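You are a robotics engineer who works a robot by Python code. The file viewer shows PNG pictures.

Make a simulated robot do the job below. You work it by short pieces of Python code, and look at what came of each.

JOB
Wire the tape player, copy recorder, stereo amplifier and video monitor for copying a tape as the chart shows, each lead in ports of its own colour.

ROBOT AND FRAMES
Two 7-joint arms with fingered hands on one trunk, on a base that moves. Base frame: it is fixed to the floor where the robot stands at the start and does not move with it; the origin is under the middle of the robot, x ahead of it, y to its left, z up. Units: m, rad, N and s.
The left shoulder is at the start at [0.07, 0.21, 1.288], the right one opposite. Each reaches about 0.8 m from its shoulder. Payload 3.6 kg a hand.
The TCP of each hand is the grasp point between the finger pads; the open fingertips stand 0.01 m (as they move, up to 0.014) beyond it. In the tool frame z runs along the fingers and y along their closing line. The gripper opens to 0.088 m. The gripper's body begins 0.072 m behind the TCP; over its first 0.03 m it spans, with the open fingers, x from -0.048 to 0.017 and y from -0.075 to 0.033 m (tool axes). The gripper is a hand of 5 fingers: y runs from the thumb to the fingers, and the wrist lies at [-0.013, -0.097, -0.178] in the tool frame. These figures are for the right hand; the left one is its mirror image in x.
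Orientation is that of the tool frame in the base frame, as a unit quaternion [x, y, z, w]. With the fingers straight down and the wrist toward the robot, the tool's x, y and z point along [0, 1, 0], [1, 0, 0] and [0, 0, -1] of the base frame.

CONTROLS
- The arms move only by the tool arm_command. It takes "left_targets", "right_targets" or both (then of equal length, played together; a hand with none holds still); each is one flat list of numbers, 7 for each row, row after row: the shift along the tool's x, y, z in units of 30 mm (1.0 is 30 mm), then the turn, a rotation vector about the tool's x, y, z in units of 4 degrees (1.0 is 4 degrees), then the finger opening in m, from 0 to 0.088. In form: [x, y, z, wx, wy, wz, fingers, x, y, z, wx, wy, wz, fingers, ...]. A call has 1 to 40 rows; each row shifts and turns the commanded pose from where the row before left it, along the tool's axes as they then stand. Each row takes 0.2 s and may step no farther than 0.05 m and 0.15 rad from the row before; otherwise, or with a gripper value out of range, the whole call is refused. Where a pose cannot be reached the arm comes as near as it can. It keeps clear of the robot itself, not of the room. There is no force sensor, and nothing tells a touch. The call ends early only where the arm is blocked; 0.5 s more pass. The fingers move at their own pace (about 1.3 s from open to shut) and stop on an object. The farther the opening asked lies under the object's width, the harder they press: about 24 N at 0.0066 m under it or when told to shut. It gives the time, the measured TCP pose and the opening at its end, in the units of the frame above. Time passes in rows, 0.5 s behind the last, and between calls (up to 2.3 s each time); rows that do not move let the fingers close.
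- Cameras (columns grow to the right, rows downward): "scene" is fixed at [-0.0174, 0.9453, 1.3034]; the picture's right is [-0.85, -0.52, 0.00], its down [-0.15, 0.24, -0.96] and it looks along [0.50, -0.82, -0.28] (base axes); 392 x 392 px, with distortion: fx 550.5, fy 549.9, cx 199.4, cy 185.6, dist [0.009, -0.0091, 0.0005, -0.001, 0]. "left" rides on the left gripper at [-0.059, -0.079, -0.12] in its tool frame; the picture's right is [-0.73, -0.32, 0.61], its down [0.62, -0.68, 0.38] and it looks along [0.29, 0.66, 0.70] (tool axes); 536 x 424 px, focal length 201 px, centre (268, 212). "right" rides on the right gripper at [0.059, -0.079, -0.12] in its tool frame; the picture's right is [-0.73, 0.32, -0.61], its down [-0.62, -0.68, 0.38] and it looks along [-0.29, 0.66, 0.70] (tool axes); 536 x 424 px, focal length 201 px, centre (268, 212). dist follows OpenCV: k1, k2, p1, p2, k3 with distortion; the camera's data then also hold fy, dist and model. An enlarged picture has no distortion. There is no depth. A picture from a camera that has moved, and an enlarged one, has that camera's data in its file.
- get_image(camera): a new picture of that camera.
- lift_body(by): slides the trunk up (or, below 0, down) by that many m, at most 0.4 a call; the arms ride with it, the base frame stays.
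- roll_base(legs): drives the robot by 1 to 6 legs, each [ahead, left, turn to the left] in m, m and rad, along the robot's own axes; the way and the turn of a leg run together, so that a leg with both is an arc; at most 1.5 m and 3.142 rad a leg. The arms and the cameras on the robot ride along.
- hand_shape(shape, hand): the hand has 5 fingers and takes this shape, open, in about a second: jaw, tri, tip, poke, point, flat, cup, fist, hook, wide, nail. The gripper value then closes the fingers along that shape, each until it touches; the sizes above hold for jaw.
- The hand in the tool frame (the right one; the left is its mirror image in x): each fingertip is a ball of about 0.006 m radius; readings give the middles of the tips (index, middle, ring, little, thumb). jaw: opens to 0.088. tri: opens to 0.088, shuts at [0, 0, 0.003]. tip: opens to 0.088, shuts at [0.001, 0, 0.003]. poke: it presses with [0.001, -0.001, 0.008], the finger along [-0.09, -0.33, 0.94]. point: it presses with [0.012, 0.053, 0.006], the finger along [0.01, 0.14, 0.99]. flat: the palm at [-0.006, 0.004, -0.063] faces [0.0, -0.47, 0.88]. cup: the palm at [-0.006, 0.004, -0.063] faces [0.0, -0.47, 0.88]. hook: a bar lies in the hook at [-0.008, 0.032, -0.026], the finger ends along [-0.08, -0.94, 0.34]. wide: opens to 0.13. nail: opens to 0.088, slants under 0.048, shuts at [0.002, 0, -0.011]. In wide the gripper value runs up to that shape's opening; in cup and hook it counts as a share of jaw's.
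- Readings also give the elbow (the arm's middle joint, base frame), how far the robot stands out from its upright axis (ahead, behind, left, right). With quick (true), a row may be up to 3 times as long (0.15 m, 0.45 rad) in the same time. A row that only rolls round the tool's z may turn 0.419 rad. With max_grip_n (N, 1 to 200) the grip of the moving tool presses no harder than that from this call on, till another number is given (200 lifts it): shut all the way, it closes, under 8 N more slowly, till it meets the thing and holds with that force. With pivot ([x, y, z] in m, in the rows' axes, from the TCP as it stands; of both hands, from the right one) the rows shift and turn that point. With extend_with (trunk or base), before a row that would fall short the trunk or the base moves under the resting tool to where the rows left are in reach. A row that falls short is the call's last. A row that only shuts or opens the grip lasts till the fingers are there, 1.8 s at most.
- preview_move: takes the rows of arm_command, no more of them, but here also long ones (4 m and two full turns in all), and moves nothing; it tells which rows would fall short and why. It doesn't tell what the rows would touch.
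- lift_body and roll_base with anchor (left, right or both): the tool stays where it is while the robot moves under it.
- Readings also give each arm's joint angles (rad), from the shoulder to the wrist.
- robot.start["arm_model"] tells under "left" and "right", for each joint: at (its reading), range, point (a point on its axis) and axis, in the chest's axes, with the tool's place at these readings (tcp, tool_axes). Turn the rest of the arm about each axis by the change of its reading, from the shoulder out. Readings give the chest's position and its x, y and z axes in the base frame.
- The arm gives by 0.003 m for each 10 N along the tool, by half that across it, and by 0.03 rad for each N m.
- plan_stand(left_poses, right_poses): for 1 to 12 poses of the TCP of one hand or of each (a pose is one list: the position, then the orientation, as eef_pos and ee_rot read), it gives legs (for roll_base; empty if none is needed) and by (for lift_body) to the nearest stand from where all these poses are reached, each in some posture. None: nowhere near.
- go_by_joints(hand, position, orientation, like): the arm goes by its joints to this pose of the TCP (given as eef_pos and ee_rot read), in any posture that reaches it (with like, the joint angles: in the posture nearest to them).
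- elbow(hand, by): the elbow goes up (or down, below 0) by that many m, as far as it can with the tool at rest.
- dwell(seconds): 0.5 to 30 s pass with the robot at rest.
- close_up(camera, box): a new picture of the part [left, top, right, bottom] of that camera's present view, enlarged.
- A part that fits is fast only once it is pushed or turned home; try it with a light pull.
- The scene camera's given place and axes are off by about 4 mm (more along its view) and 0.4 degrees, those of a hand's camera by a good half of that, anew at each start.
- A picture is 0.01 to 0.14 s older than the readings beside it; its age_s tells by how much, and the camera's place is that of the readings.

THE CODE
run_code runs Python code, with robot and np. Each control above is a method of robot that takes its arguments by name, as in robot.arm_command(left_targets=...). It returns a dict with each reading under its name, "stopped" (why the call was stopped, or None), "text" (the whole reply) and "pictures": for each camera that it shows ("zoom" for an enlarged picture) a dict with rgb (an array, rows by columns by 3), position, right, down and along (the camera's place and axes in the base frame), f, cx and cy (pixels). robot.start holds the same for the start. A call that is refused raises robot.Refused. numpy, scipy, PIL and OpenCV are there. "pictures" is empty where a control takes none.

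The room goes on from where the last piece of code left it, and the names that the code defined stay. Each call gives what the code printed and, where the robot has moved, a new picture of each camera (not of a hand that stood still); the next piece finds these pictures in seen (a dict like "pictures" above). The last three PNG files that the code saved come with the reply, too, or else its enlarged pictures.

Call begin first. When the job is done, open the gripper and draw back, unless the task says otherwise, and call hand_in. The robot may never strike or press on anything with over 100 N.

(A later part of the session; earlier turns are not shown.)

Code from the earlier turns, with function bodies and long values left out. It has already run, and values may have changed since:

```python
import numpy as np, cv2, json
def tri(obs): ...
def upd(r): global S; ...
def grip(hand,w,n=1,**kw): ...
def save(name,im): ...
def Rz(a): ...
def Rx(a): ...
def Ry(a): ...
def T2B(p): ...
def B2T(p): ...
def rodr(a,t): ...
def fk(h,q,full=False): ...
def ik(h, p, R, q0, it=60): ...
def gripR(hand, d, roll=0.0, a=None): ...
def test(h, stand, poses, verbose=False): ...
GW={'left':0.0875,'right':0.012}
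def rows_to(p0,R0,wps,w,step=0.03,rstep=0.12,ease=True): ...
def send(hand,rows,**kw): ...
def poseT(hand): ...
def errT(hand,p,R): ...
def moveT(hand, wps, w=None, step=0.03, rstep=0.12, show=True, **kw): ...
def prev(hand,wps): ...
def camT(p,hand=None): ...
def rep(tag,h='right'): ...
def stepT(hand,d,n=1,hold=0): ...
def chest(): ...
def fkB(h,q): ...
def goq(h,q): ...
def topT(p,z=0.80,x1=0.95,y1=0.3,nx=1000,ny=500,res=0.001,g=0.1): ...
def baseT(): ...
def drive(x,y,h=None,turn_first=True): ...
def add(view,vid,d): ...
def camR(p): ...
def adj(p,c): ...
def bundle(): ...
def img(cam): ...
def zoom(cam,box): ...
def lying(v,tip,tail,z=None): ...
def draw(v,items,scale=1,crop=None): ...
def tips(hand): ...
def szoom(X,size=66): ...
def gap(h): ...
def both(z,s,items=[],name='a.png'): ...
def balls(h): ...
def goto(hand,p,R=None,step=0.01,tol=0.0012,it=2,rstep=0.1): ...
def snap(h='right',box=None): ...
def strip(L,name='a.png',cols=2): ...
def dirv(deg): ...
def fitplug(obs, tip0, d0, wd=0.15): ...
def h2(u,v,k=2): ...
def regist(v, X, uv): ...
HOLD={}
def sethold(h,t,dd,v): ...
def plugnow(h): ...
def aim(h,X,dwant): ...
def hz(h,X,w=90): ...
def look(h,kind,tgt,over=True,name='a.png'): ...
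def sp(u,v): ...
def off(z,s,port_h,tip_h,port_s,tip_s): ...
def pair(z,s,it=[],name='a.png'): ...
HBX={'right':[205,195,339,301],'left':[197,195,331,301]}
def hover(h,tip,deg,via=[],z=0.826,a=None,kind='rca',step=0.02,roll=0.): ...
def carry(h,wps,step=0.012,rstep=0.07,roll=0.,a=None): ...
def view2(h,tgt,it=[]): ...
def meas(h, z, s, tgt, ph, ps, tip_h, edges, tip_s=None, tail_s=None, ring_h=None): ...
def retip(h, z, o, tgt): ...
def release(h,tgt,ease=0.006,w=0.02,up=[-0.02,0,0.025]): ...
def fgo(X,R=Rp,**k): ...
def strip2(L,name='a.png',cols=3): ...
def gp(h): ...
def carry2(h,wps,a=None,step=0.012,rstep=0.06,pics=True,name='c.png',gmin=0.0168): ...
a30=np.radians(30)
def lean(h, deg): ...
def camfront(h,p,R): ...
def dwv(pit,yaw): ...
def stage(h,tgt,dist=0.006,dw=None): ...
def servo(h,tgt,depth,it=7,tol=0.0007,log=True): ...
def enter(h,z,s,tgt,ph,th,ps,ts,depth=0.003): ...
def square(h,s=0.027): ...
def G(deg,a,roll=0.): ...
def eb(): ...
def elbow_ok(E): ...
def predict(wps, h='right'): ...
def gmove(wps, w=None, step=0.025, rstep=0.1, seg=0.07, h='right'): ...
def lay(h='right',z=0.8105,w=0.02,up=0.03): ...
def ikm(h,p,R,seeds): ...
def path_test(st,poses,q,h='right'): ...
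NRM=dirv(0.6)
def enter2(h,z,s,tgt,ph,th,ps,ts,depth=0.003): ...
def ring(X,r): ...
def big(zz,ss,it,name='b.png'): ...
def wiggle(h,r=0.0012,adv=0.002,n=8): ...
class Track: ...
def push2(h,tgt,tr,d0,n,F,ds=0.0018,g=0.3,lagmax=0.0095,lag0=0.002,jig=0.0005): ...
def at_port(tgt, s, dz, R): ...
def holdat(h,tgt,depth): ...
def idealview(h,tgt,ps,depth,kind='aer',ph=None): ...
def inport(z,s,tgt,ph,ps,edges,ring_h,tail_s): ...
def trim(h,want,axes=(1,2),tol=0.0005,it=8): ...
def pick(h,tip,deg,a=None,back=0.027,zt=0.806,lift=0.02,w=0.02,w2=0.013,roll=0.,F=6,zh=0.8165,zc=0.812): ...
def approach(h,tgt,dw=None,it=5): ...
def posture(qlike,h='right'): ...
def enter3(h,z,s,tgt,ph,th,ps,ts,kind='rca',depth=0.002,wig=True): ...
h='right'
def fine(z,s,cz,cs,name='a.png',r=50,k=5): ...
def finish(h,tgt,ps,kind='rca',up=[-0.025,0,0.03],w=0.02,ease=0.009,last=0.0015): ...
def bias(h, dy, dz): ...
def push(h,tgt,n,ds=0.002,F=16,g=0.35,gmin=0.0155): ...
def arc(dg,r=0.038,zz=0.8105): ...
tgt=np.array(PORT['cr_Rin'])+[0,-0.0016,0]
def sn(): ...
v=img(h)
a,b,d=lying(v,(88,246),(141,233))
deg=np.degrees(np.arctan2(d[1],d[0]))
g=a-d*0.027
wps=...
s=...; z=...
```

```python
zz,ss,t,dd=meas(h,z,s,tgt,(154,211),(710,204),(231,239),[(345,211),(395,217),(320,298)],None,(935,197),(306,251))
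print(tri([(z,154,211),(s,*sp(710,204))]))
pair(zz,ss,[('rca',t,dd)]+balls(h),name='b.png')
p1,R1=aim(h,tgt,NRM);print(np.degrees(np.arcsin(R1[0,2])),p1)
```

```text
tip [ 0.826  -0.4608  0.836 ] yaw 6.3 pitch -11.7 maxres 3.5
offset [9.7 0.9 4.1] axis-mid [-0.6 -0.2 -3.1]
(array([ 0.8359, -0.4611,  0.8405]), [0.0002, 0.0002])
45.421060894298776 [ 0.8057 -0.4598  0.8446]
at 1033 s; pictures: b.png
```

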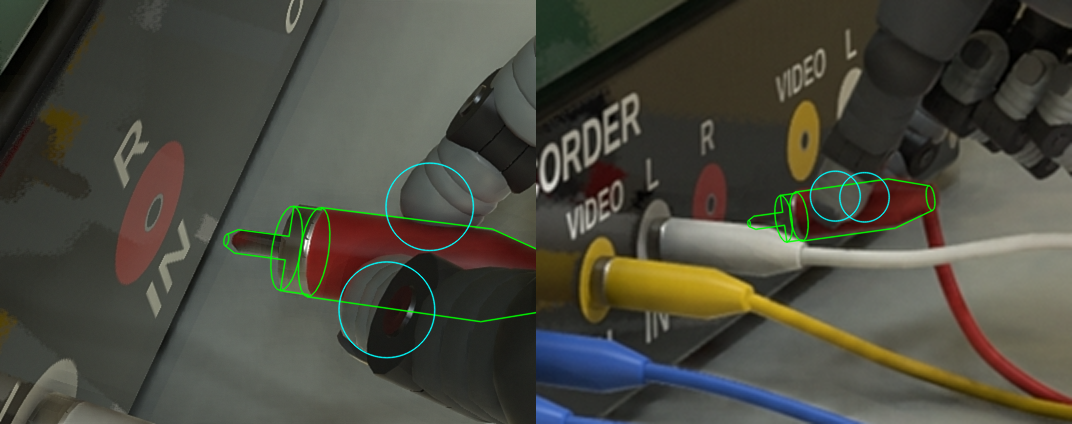

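```python
HOLD[h]=(HOLD[h][0]-HOLD[h][1]*0.0012,HOLD[h][1])
z,s=approach(h,tgt,dw=dwv(-2,0),it=2)
fine(z,s,(215,200),(730,205),name='c.png')
```

```text
camera front at touch 0.7898
 off [4.  0.  0.9] off [4.2 0.2 0.9]
pred off [4.2 0.2 0.9] gap 18.4 open 6.7 idx [0.6 9.1 4.4] th [ 1.8 -9.   1.5]
at 1036 s; pictures: scene, right, a.png, c.png
```

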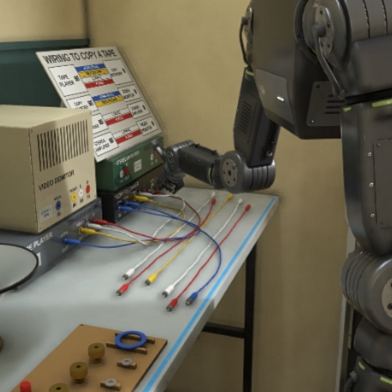

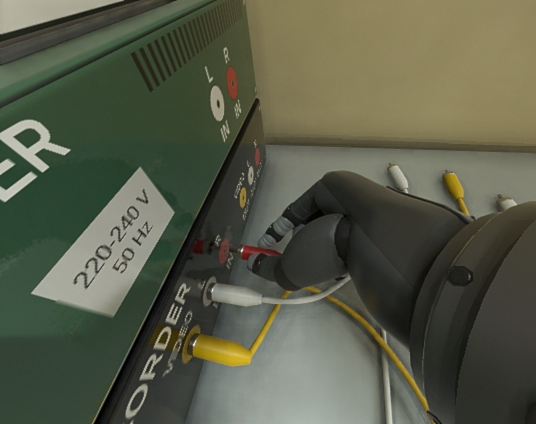

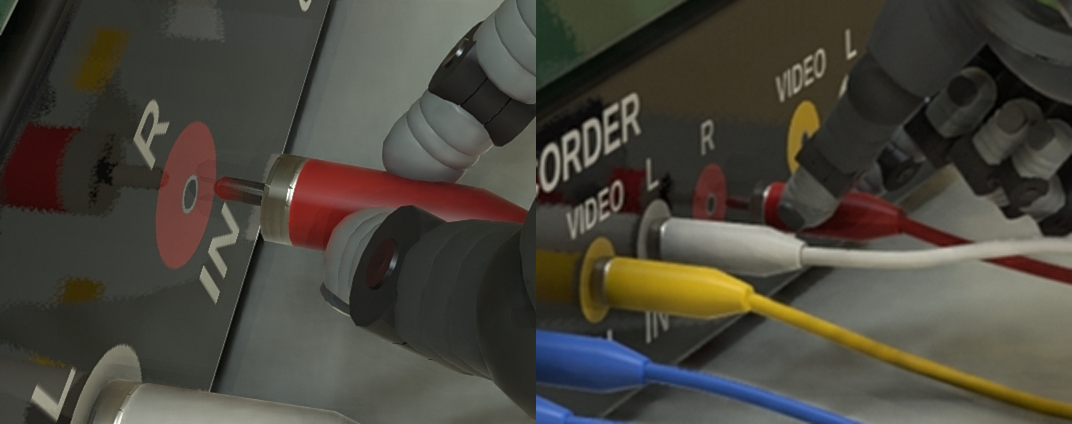

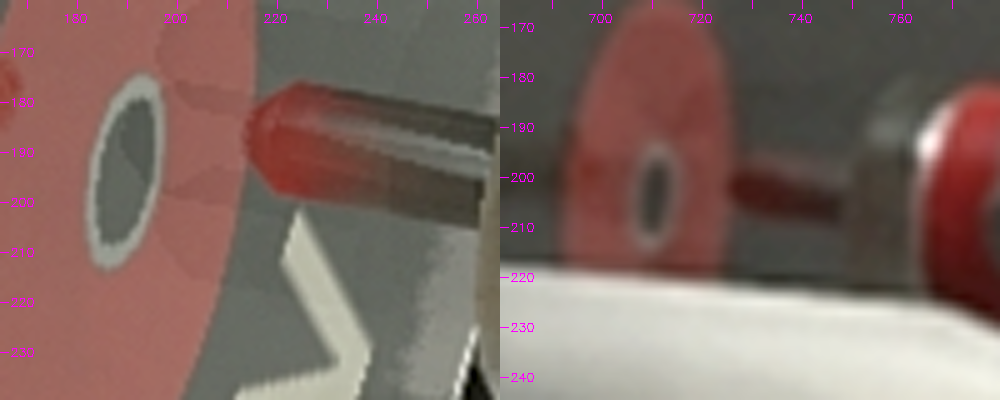

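```python
z,s=enter3(h,z,s,tgt,(190,194),(215.5,187),(711,204),(725.5,201.5),kind='rca',depth=0.003,wig=False)
pair(z,s,name='b.png')
```

```text
port [ 0.8352 -0.4606  0.8406] [0.0004, 0.0004] tip [ 0.8318 -0.4619  0.8412] [0.0005, 0.0005] offset mm [ 3.4  1.3 -0.6]
 off [ 2.8  0.4 -2.7] off [ 2.   0.1 -0.9] off [ 2.2  0.  -0.7]
[-3.2  0.1 -0.2]
gap 17.1 open 4.7 idx [1.  7.6 2.7] th [ 0.9 -9.5  1.6] [ 0.8095 -0.4584  0.8444]
at 1039 s; pictures: scene, right, a.png, b.png
```

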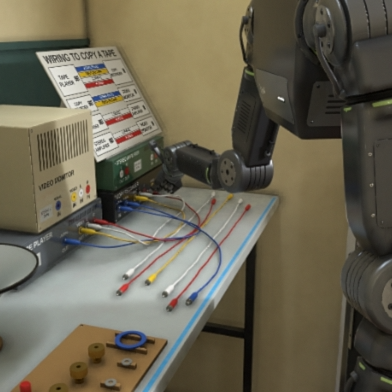

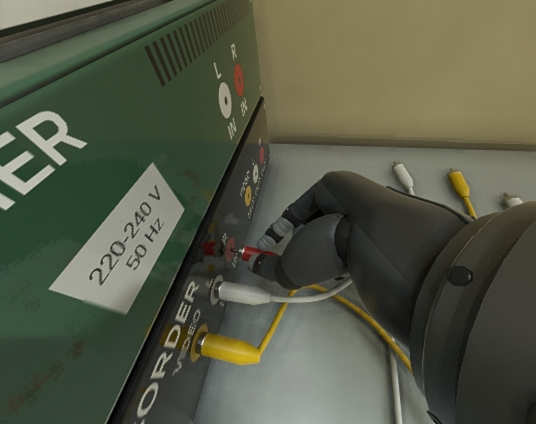

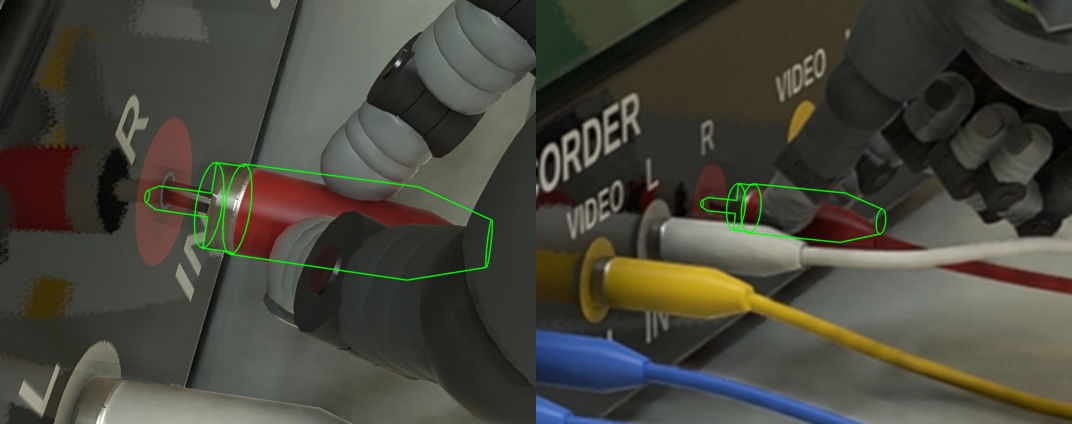

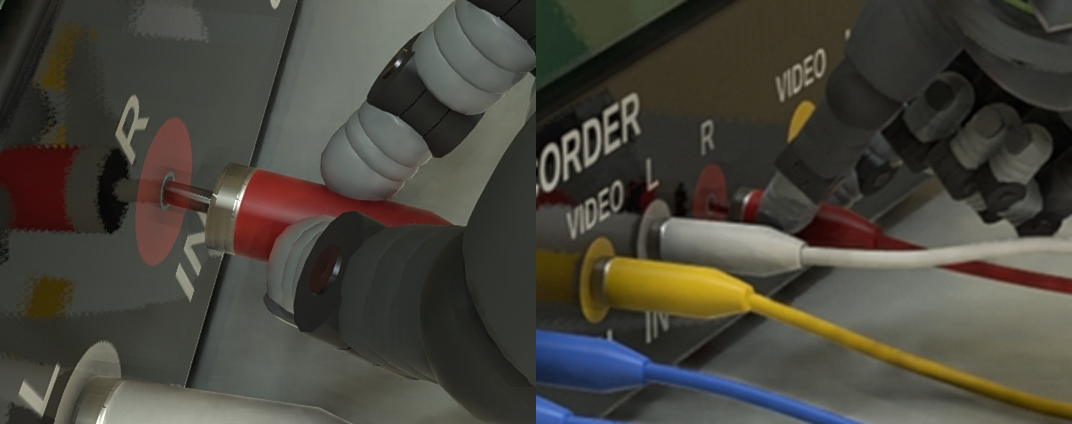

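```python
p,R=poseT(h)
d_=R.T@np.array([0.0012,-0.0004,0.0016])/0.03
upd(robot.arm_command(right_targets=[float(x) for x in (list(d_)+[0,0,0,0.0])*2+[0,0,0,0,0,0,0.0]],max_grip_n=5))
print(np.round((tgt-plugnow(h)[0])*1000,1),gap(h))
z,s=idealview(h,tgt,(711,204),0.004,'rca');pair(z,s,name='b.png')
```

```text
[-5.6  1.9 -4. ] gap 11.6 open 0.0 idx [0.9 4.9 4.7] th [ 0.3 -6.6  3.5]
gap 11.6 open 0.0 idx [0.9 4.9 4.7] th [ 0.3 -6.6  3.5] [ 0.8119 -0.4603  0.8482]
at 1040 s; pictures: scene, right, a.png, b.png
```

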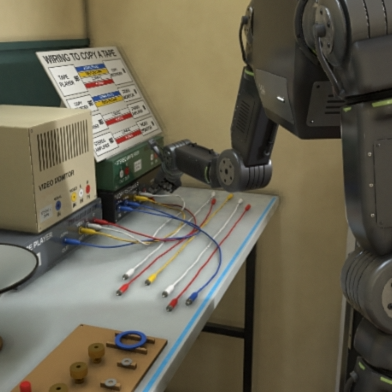

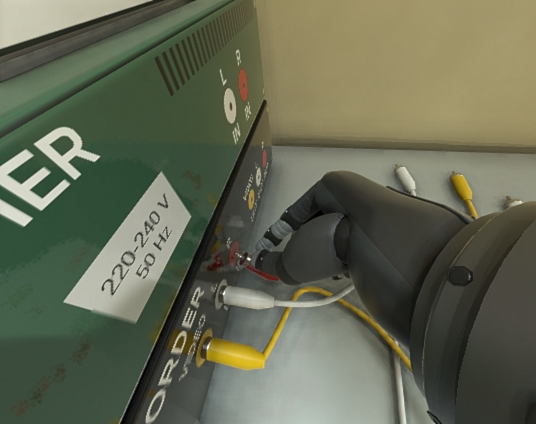

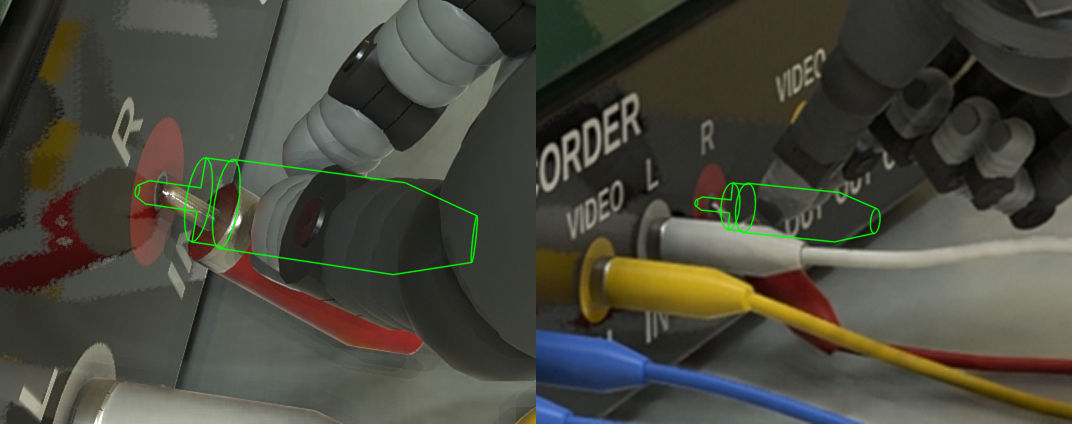

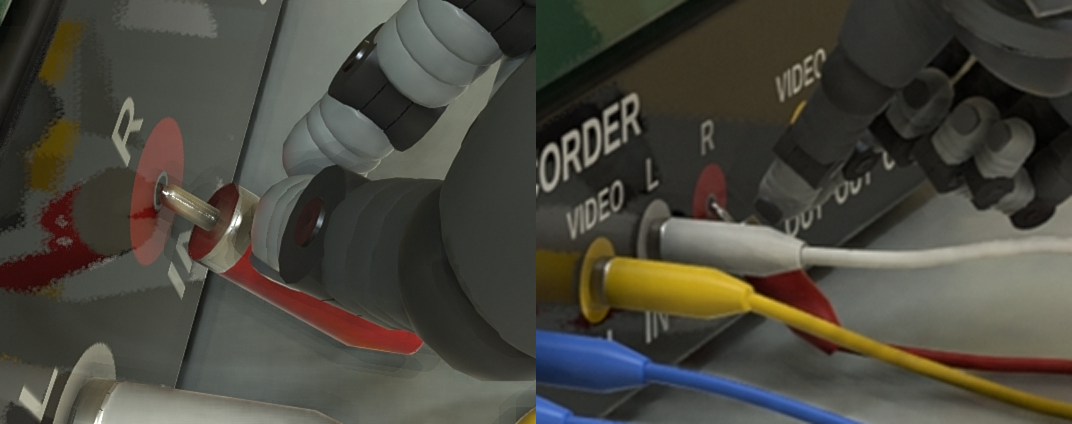

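```python
stepT(h,[-0.004,0,0.004],n=2,hold=1)
GW[h]=0.015;grip(h,0.015,max_grip_n=6)
stepT(h,[-0.016,0,-0.002],n=4,hold=2);print(poseT(h)[0],gap(h))
z=hz(h,tgt+[-0.02,0,-0.012]);s=szoom(tgt+[-0.02,0,0]);pair(z,s,name='b.png')
```

```text
[ 0.7916 -0.4595  0.8496] gap 27.9 open 12.8 idx [-0.2 13.6  3.8] th [  0.8 -14.3   3. ]
at 1044 s; pictures: scene, right, b.png
```

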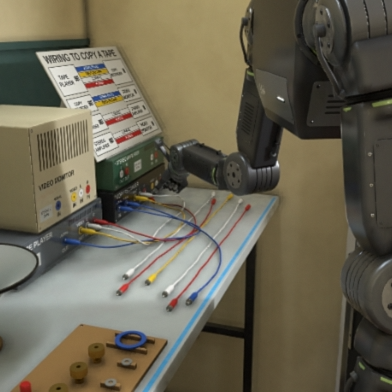

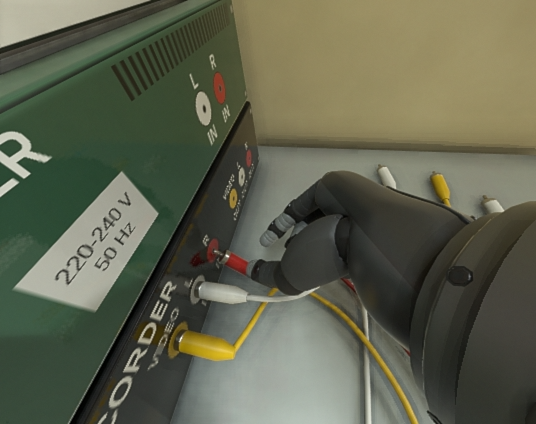

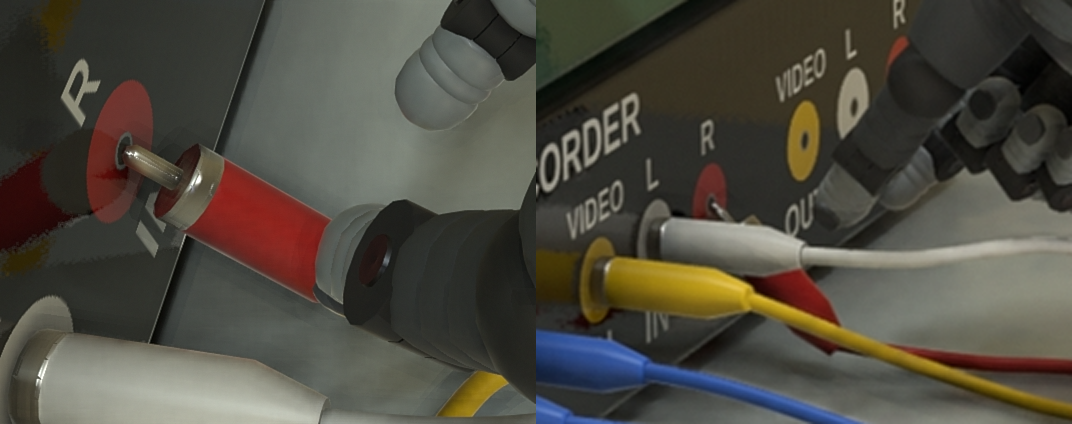

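```python
zz=regist(z,tgt,(124,152));ss=regist(s,tgt,sp(711,204))
t,dd=fitplug([(zz,'c',0,(124,150)),(ss,'c',0,sp(710,203)),(zz,'e',0.006,(250,173)),(zz,'e',0.006,(320,213)),(zz,'e',0.006,(200,240)),(zz,'e',0.006,(300,295)),(ss,'c',0.047,sp(835,345))],tgt,dwv(45,0),wd=0.5)
save('a.png',np.hstack([draw(zz,[('rca',t,dd)]),draw(ss,[('rca',t,dd)],2,(70,90,338,302))]))
P,e=tri([(z,124,152),(s,*sp(711,204))]);print(P,e,P-tgt)
gpt=t-dd*0.028+(P-tgt)*[0,0.7,0.5];print(gpt,t-dd*0.047)
R=G(0,38,0.1);p=gpt-R@np.array([0.0,0,0.003]);print(p,camfront(h,p,R))
GW[h]=0.016;grip(h,0.016)
moveT(h,[(p+[-0.012,0,0.018],R)],step=0.006,rstep=0.05);goto(h,p,R,step=0.004);trim(h,p,axes=(0,1,2),tol=0.0007,it=3)
z=hz(h,gpt);s=szoom(tgt+[-0.02,0,0]);pair(z,s,balls(h)+[('pt',gpt)],name='b.png');print(tips(h),gap(h))
```

```text
tip [ 0.8359 -0.4601  0.8405] yaw -5.5 pitch 43.3 maxres 1.0
[ 0.835  -0.4601  0.8407] [0.0004, 0.0004] [-0.0007 -0.0003  0.0006]
[ 0.8156 -0.4583  0.8216] [ 0.8018 -0.4568  0.8082]
[ 0.8137 -0.4586  0.8239] 0.8018355067751919
right at [ 0.802  -0.4586  0.8409] err mm [ 0.2 -0.  -1. ] deg [-0.1  0.  -0.3] q [0.003, 0.176, 1.112, 1.429, -0.101, -0.787, 1.241]
right at [ 0.8131 -0.4591  0.825 ] err [-0.6 -0.5  1.1] [0.1 0.2 0.2] [0.033, 0.202, 1.103, 1.323, -0.117, -0.719, 1.246]
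trim [-1.3  0.3  0.5] 1
(array([ 0.8154, -0.4707,  0.8203]), array([ 0.8147, -0.4435,  0.8234])) gap 27.4 open 15.0 idx [ 0.6 12.8  4. ] th [  0.3 -14.6   3.4]
at 1049 s; pictures: scene, right, a.png, b.png
```

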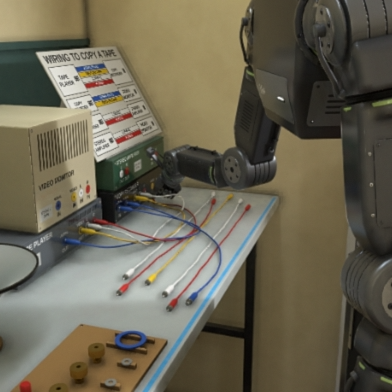

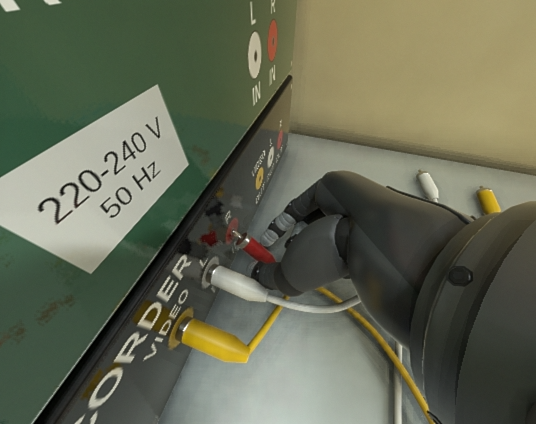

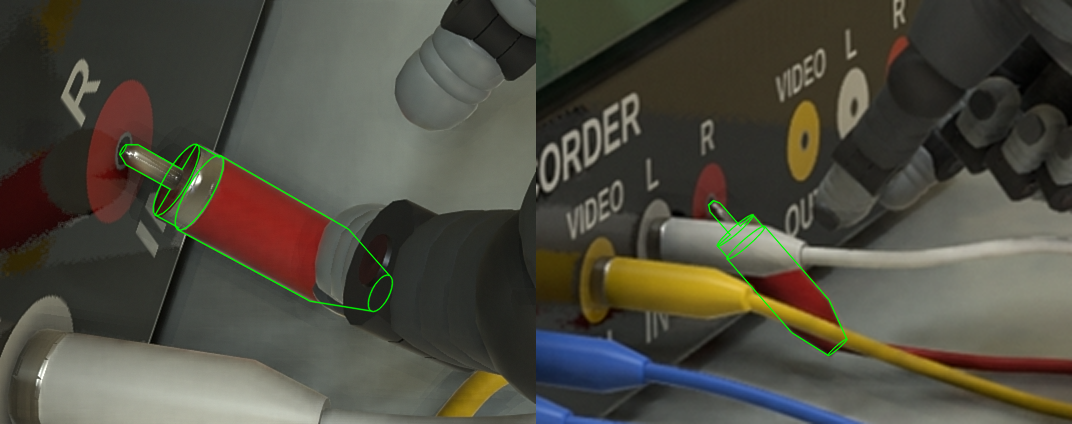

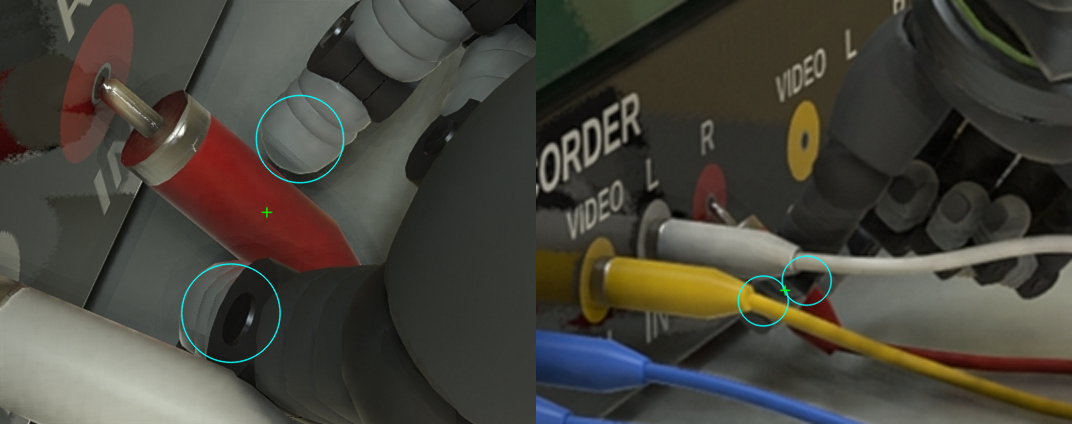

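```python
stepT(h,[0.001,-0.0008,-0.001],n=1,hold=1)
GW[h]=0;grip(h,0.0,max_grip_n=6);upd(robot.dwell(seconds=0.6));print(poseT(h)[0],gap(h),tips(h))
m=np.mean(tips(h),0);p0=poseT(h)[0];r0=np.linalg.norm((tgt-m)[[0,2]]);th0=np.degrees(np.arctan2(tgt[2]-m[2],tgt[0]-m[0]));print(r0,th0)
L=[]
sn()
for th,dr in((33,0.0007),(22,0.0012),(12,0.0018)):
    mm=np.array([tgt[0]-(r0-dr)*np.cos(np.radians(th)),m[1]-0.0004*(43-th)/10,tgt[2]-(r0-dr)*np.sin(np.radians(th))])
    stepT(h,mm-np.mean(tips(h),0),n=2,hold=1);sn()
strip2(L,'c.png')
z,s=idealview(h,tgt,(711,204),0.002,'rca');pair(z,s,name='b.png')
```

```text
[ 0.8146 -0.457   0.8223] gap 18.3 open 7.8 idx [1.5 8.  3.1] th [  0.3 -10.2   2.1] (array([ 0.8177, -0.4648,  0.82  ]), array([ 0.8161, -0.4467,  0.8219]))
0.02685271318601068 45.73744612086894
[ 0.8146 -0.457   0.8223] gap 18.3 open 7.8 
[ 0.8122 -0.4586  0.8262] gap 18.3 open 7.6 
[ 0.8086 -0.4588  0.8319] gap 18.3 open 7.5 
[ 0.809  -0.4568  0.8349] gap 18.3 open 7.5 
gap 18.3 open 7.5 idx [1.5 8.  3.1] th [  0.3 -10.2   2.1] [ 0.809  -0.4568  0.8349]
at 1053 s; pictures: scene, right, c.png, a.png, b.png
```

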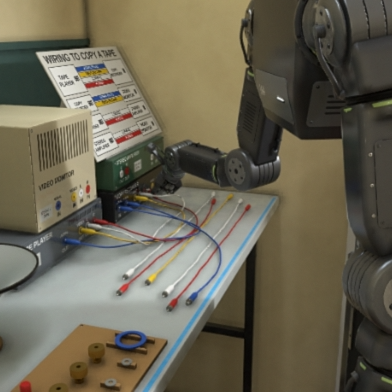

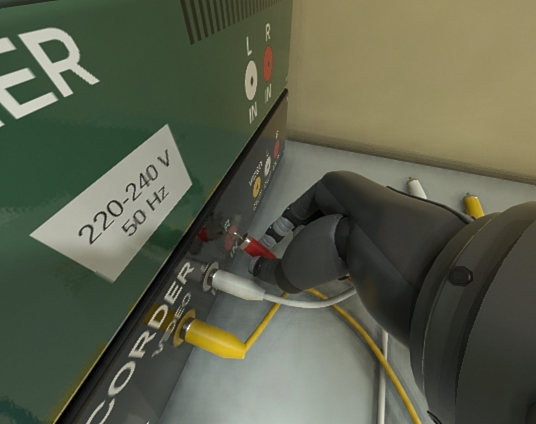

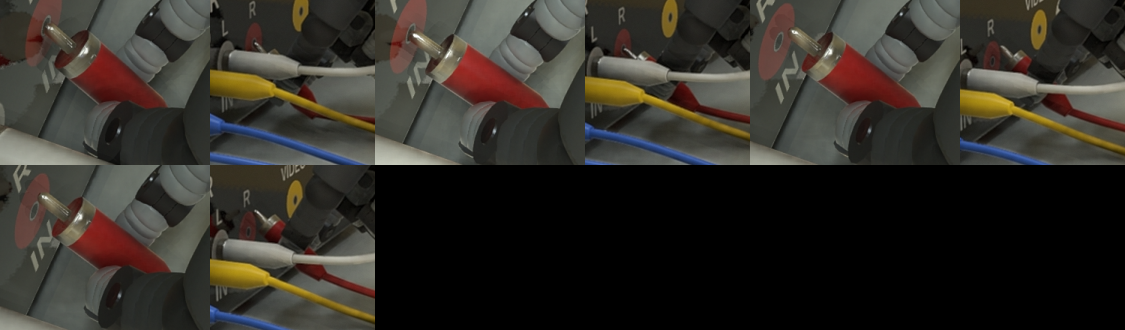

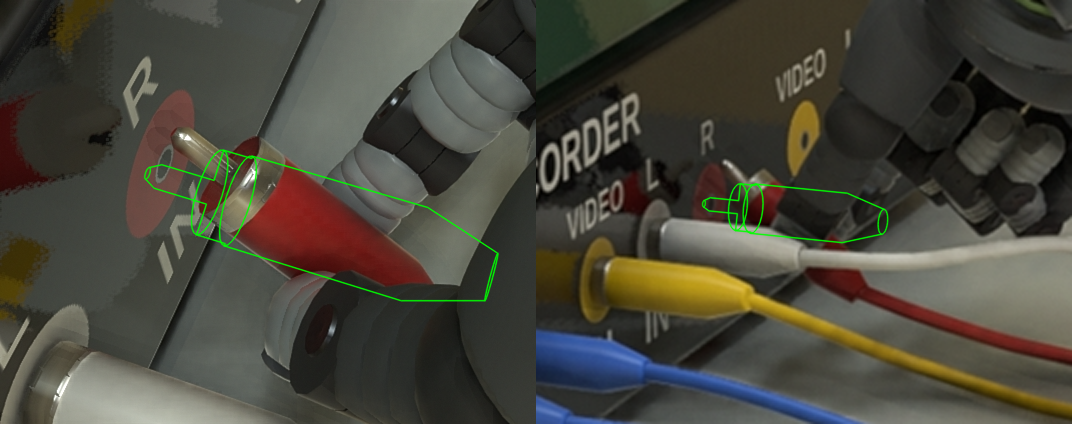

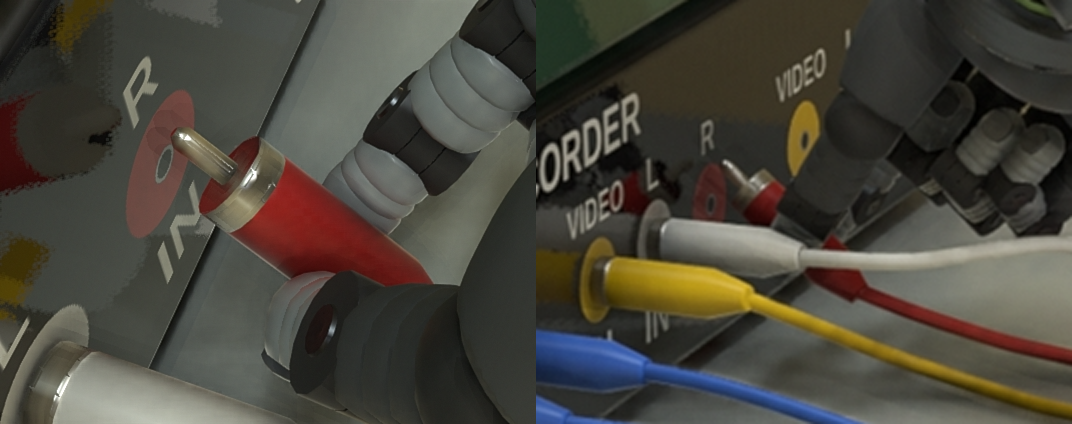

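```python
zz=regist(z,tgt,(165,162));ss=regist(s,tgt,sp(711,204))
t,dd=fitplug([(zz,'c',0,(174,130)),(ss,'c',0,sp(724,162)),(zz,'e',0.006,(310,176)),(zz,'e',0.006,(380,232)),(zz,'e',0.006,(240,240)),(zz,'e',0.006,(280,270)),(ss,'c',0.047,sp(858,291))],tgt+[-0.004,0,0.01],dwv(40,0),wd=0.5)
sethold(h,t,dd,z);m=np.mean(tips(h),0);print('offset',(tgt-t)*1000,'s',(t-m)@dd,'axis-mid',(t-dd*((t-m)@dd)-m)*1000)
save('a.png',np.hstack([draw(zz,[('rca',t,dd)]),draw(ss,[('rca',t,dd)],2,(70,90,338,302))]))
servo(h,tgt+[0,0,-0.0008],-0.002,it=5)
z,s=view2(h,tgt);fine(z,s,(215,200),(730,205),name='c.png')
```

```text
tip [ 0.8321 -0.4591  0.8515] yaw -6.3 pitch 36.8 maxres 0.9
offset [  3.591   -0.7257 -11.3833] s 0.027603019368729137 axis-mid [-1.2458 -1.1337  1.4909]
 off [ 2.2 -0.7 -6. ] off [2.2 0.7 0.5] off [2.  0.4 0.6]
pred off [2.  0.4 1.4] gap 18.3 open 7.5 idx [1.5 8.  3.1] th [  0.3 -10.2   2.1]
at 1056 s; pictures: scene, right, a.png, c.png
```

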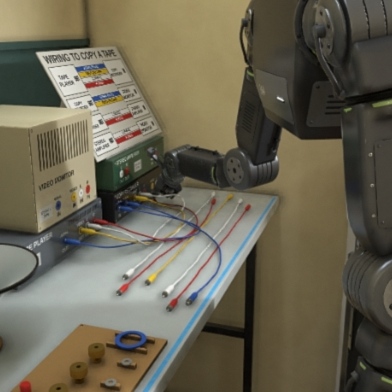

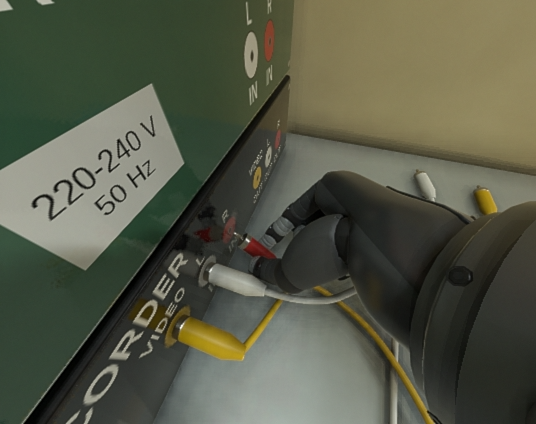

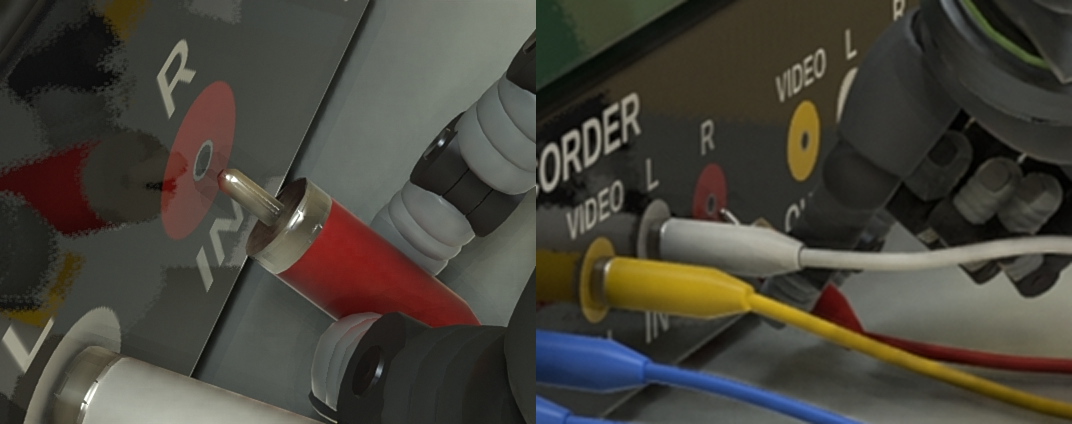

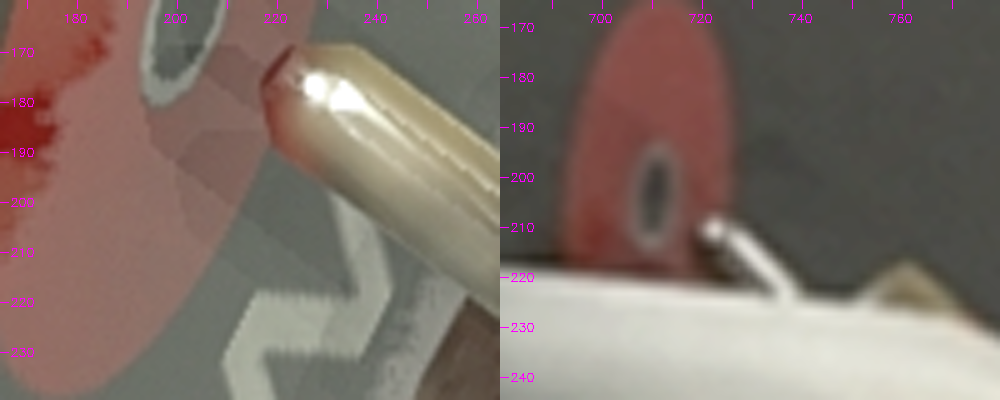

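```python
o=off(z,s,(203,161),(220.5,173.5),(711,204),(720.5,212));retip(h,z,o,tgt)
stepT(h,[o[0]+0.0025,o[1],o[2]+0.0002],n=3,hold=2);print(np.round((tgt-plugnow(h)[0])*1000,1),gap(h))
z,s=view2(h,tgt)
```

```text
port [ 0.8353 -0.4597  0.841 ] [0.0001, 0.0001] tip [ 0.8331 -0.4598  0.8392] [0.0003, 0.0003] offset mm [2.3 0.1 1.8]
[-1.2  1.5 -1.7] gap 19.0 open 7.5 idx [1.5 8.  3.1] th [ -2.  -10.7   2.2]
pred off [-1.2  1.5 -1.7] gap 19.0 open 7.5 idx [1.5 8.  3.1] th [ -2.  -10.7   2.2]
at 1057 s; pictures: scene, right, a.png
```

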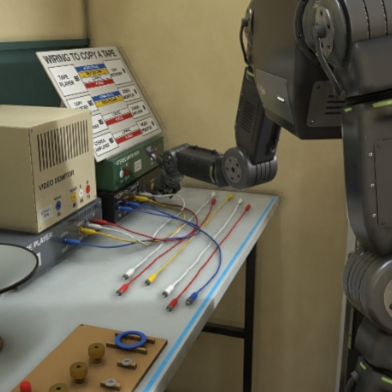

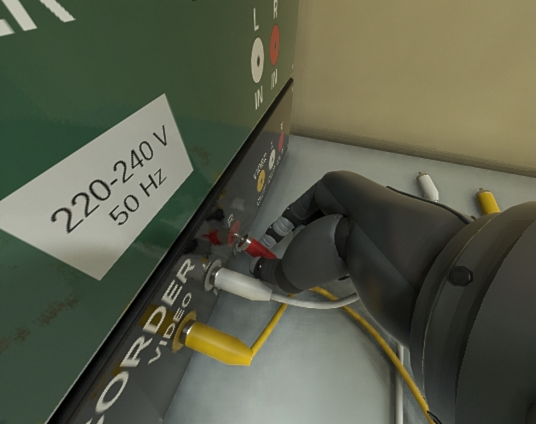

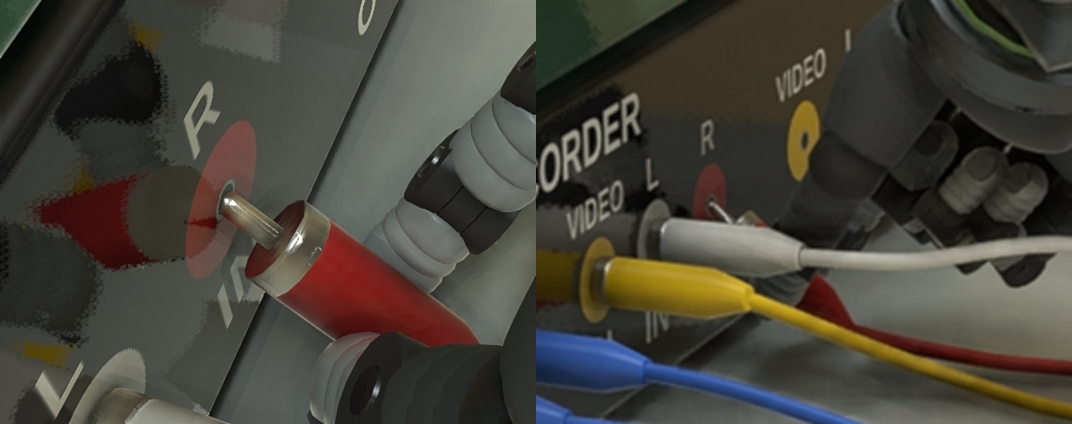

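```python
L=[]
stepT(h,[-0.0015,0.0003,0.0049],n=4,hold=1);sn()
z,s=view2(h,tgt);strip2(L,'c.png')
```

```text
[ 0.8128 -0.4591  0.8305] gap 19.4 open 7.7 
pred off [-0.   1.3 -6.5] gap 19.4 open 7.7 idx [1.1 8.5 4. ] th [ -0.3 -10.7   2. ]
at 1058 s; pictures: scene, right, a.png, c.png
```

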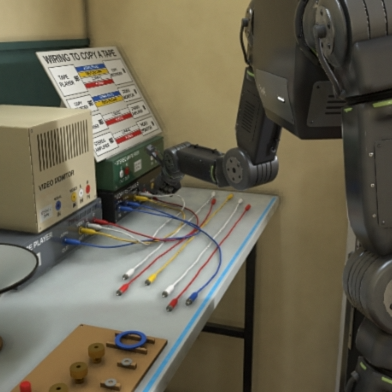

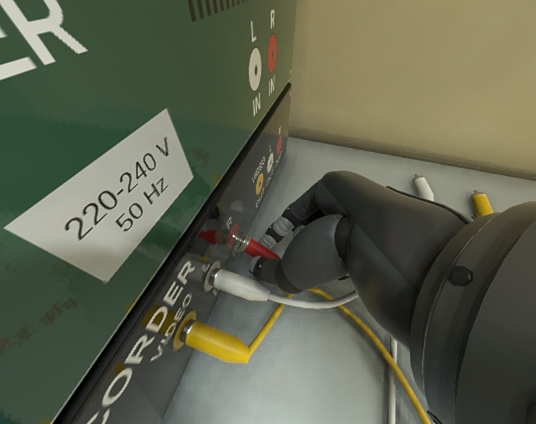

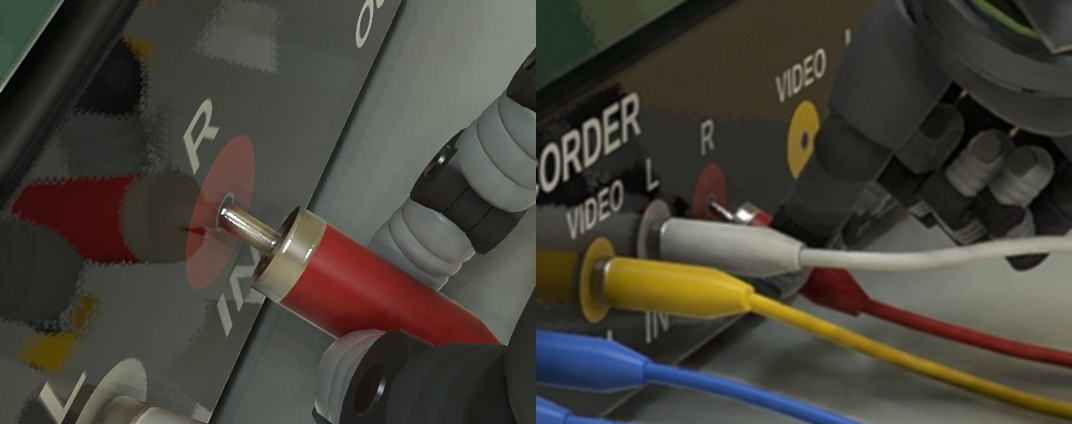

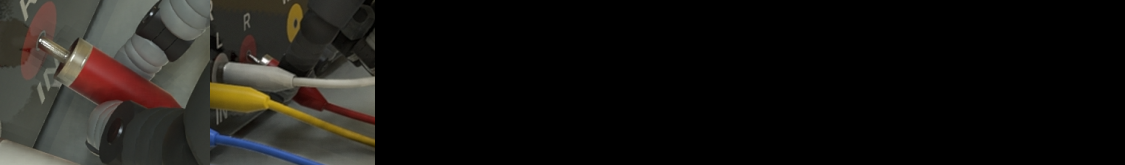

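```python
L=[]
stepT(h,[-0.0008,0,0.0056],n=4,hold=1);sn()
stepT(h,[0.0006,0,0.005],n=4,hold=1);sn()
z,s=idealview(h,tgt,(711,204),0.003,'rca');pair(z,s,name='b.png');strip2(L,'c.png')
```

```text
[ 0.813  -0.4572  0.8364] gap 19.0 open 7.8 
[ 0.8127 -0.4577  0.8405] gap 19.0 open 7.8 
gap 19.0 open 7.8 idx [1.1 8.5 4. ] th [  0.4 -10.3   1.7] [ 0.8127 -0.4577  0.8405]
at 1061 s; pictures: scene, right, a.png, b.png, c.png
```

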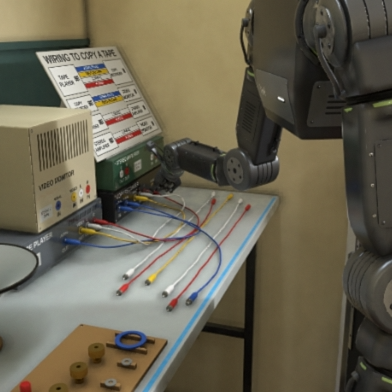

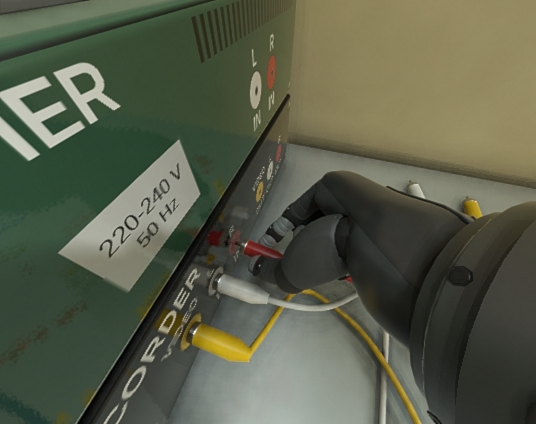

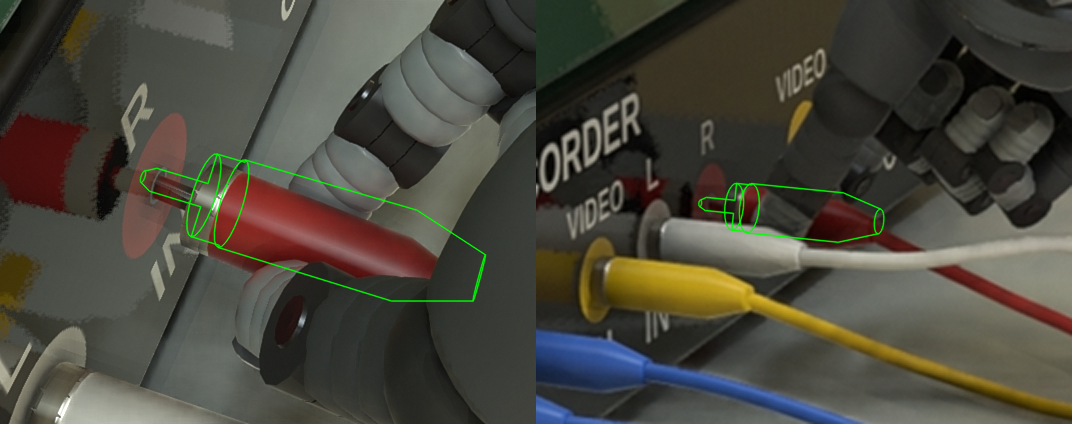

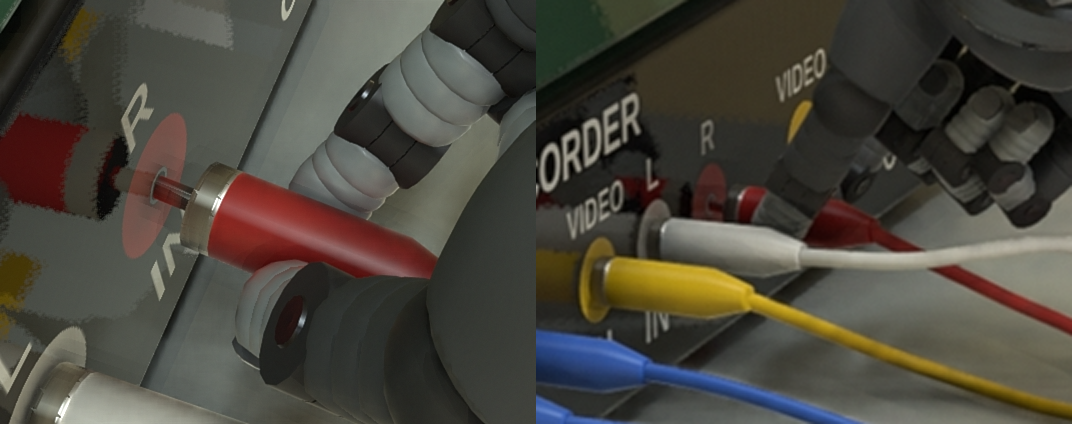

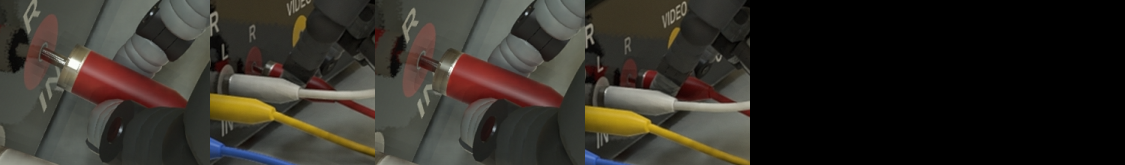

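```python
holdat(h,tgt,0.004);bias(h,-0.0005,0.0016)
stepT(h,[0.0005,-0.0005,0.0016],n=2,hold=1);print(np.round((tgt-plugnow(h)[0])*1000,1))
push(h,tgt,2,ds=0.0018,F=10,gmin=0.016)
z,s=idealview(h,tgt,(711,204),0.006,'rca');pair(z,s,name='b.png')
```

```text
[-4.  -0.1 -0.7]
F 10 gap 17.9 open 6.4 
 off [-4.   1.1  0.1] gap 17.3 open 7.2 
 off [-5.1  0.1 -0.6] gap 17.3 open 7.2 
gap 17.3 open 7.2 idx [2.3 8.8 3.1] th [-0.1 -8.2  1.3] [ 0.8138 -0.4584  0.8427]
at 1063 s; pictures: scene, a.png, b.png
```

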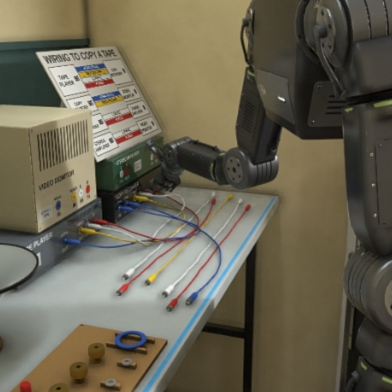

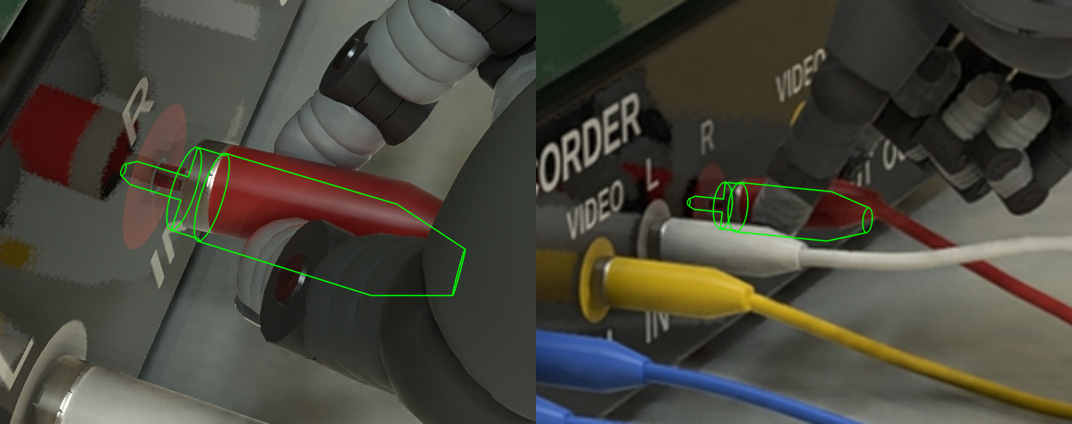

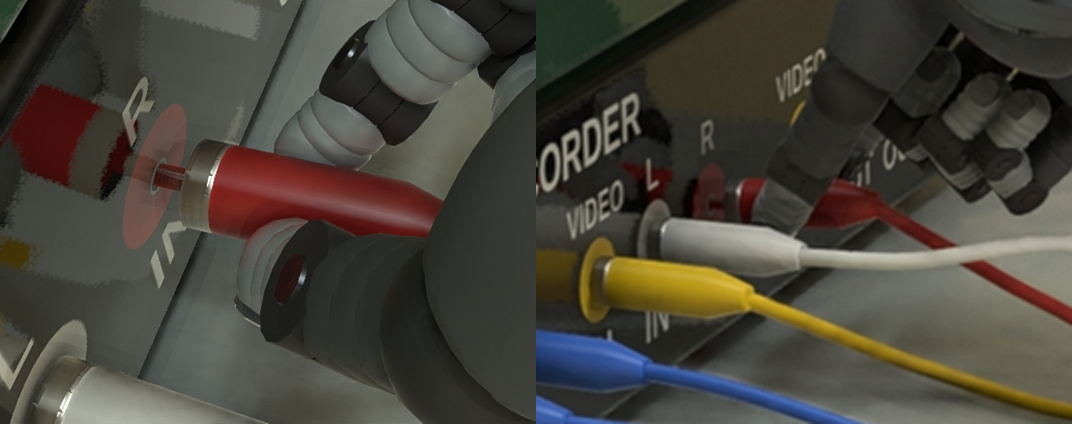

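```python
bias(h,0.0012,-0.001)
stepT(h,[0.0,0.001,-0.0016],n=2,hold=2);print(np.round((tgt-plugnow(h)[0])*1000,1),gap(h))
z,s=idealview(h,tgt,(711,204),0.006,'rca');pair(z,s,name='b.png')
```

```text
[-6.4  1.2 -0.2] gap 18.5 open 7.2 idx [2.3 8.8 3.1] th [ 1.3 -9.7  2.3]
gap 18.5 open 7.2 idx [2.3 8.8 3.1] th [ 1.3 -9.7  2.3] [ 0.8152 -0.4583  0.8413]
at 1064 s; pictures: scene, a.png, b.png
```

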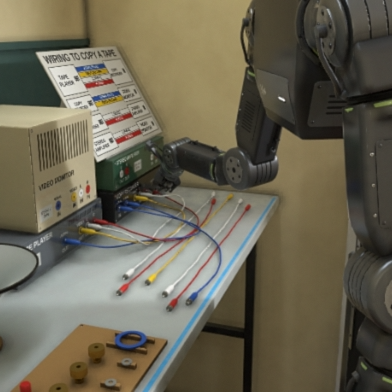

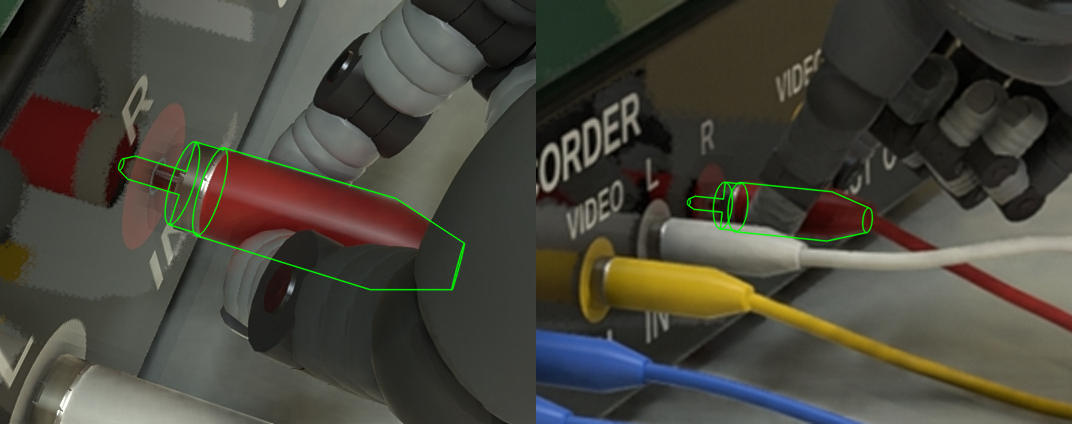

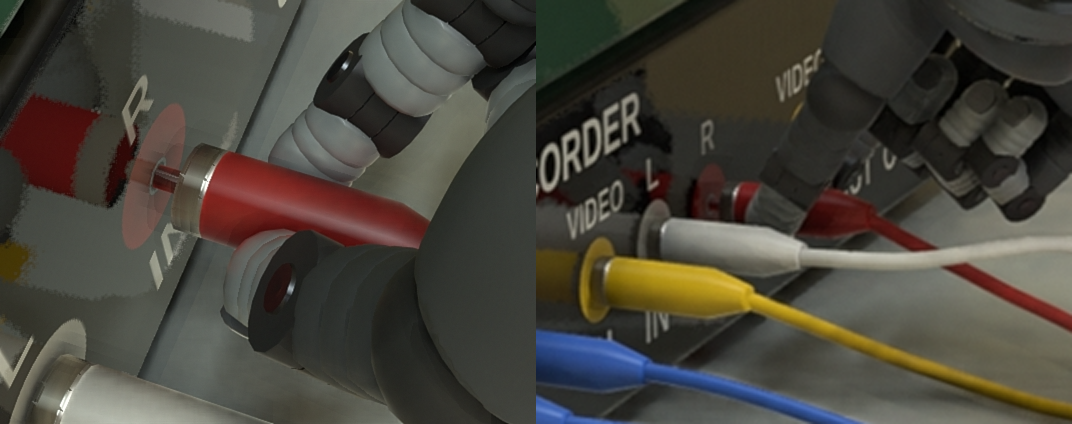

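```python
holdat(h,tgt,0.006);bias(h,0.0005,-0.0002)
push(h,tgt,3,ds=0.002,F=14,gmin=0.015)
z,s=idealview(h,tgt,(711,204),0.009,'rca');pair(z,s,name='b.png')
```

```text
F 14 gap 17.9 open 6.9 
 off [-5.9 -0.5 -0.3] gap 17.9 open 6.8 
 off [-6.7 -0.  -0.6] gap 17.7 open 6.9 
 off [-10.3   0.8  -0.9] gap 17.7 open 6.8 
gap 17.7 open 6.8 idx [1.  9.3 2.5] th [-0.1 -8.4  1.9] [ 0.8195 -0.4586  0.8421]
at 1066 s; pictures: scene, right, a.png, b.png
```

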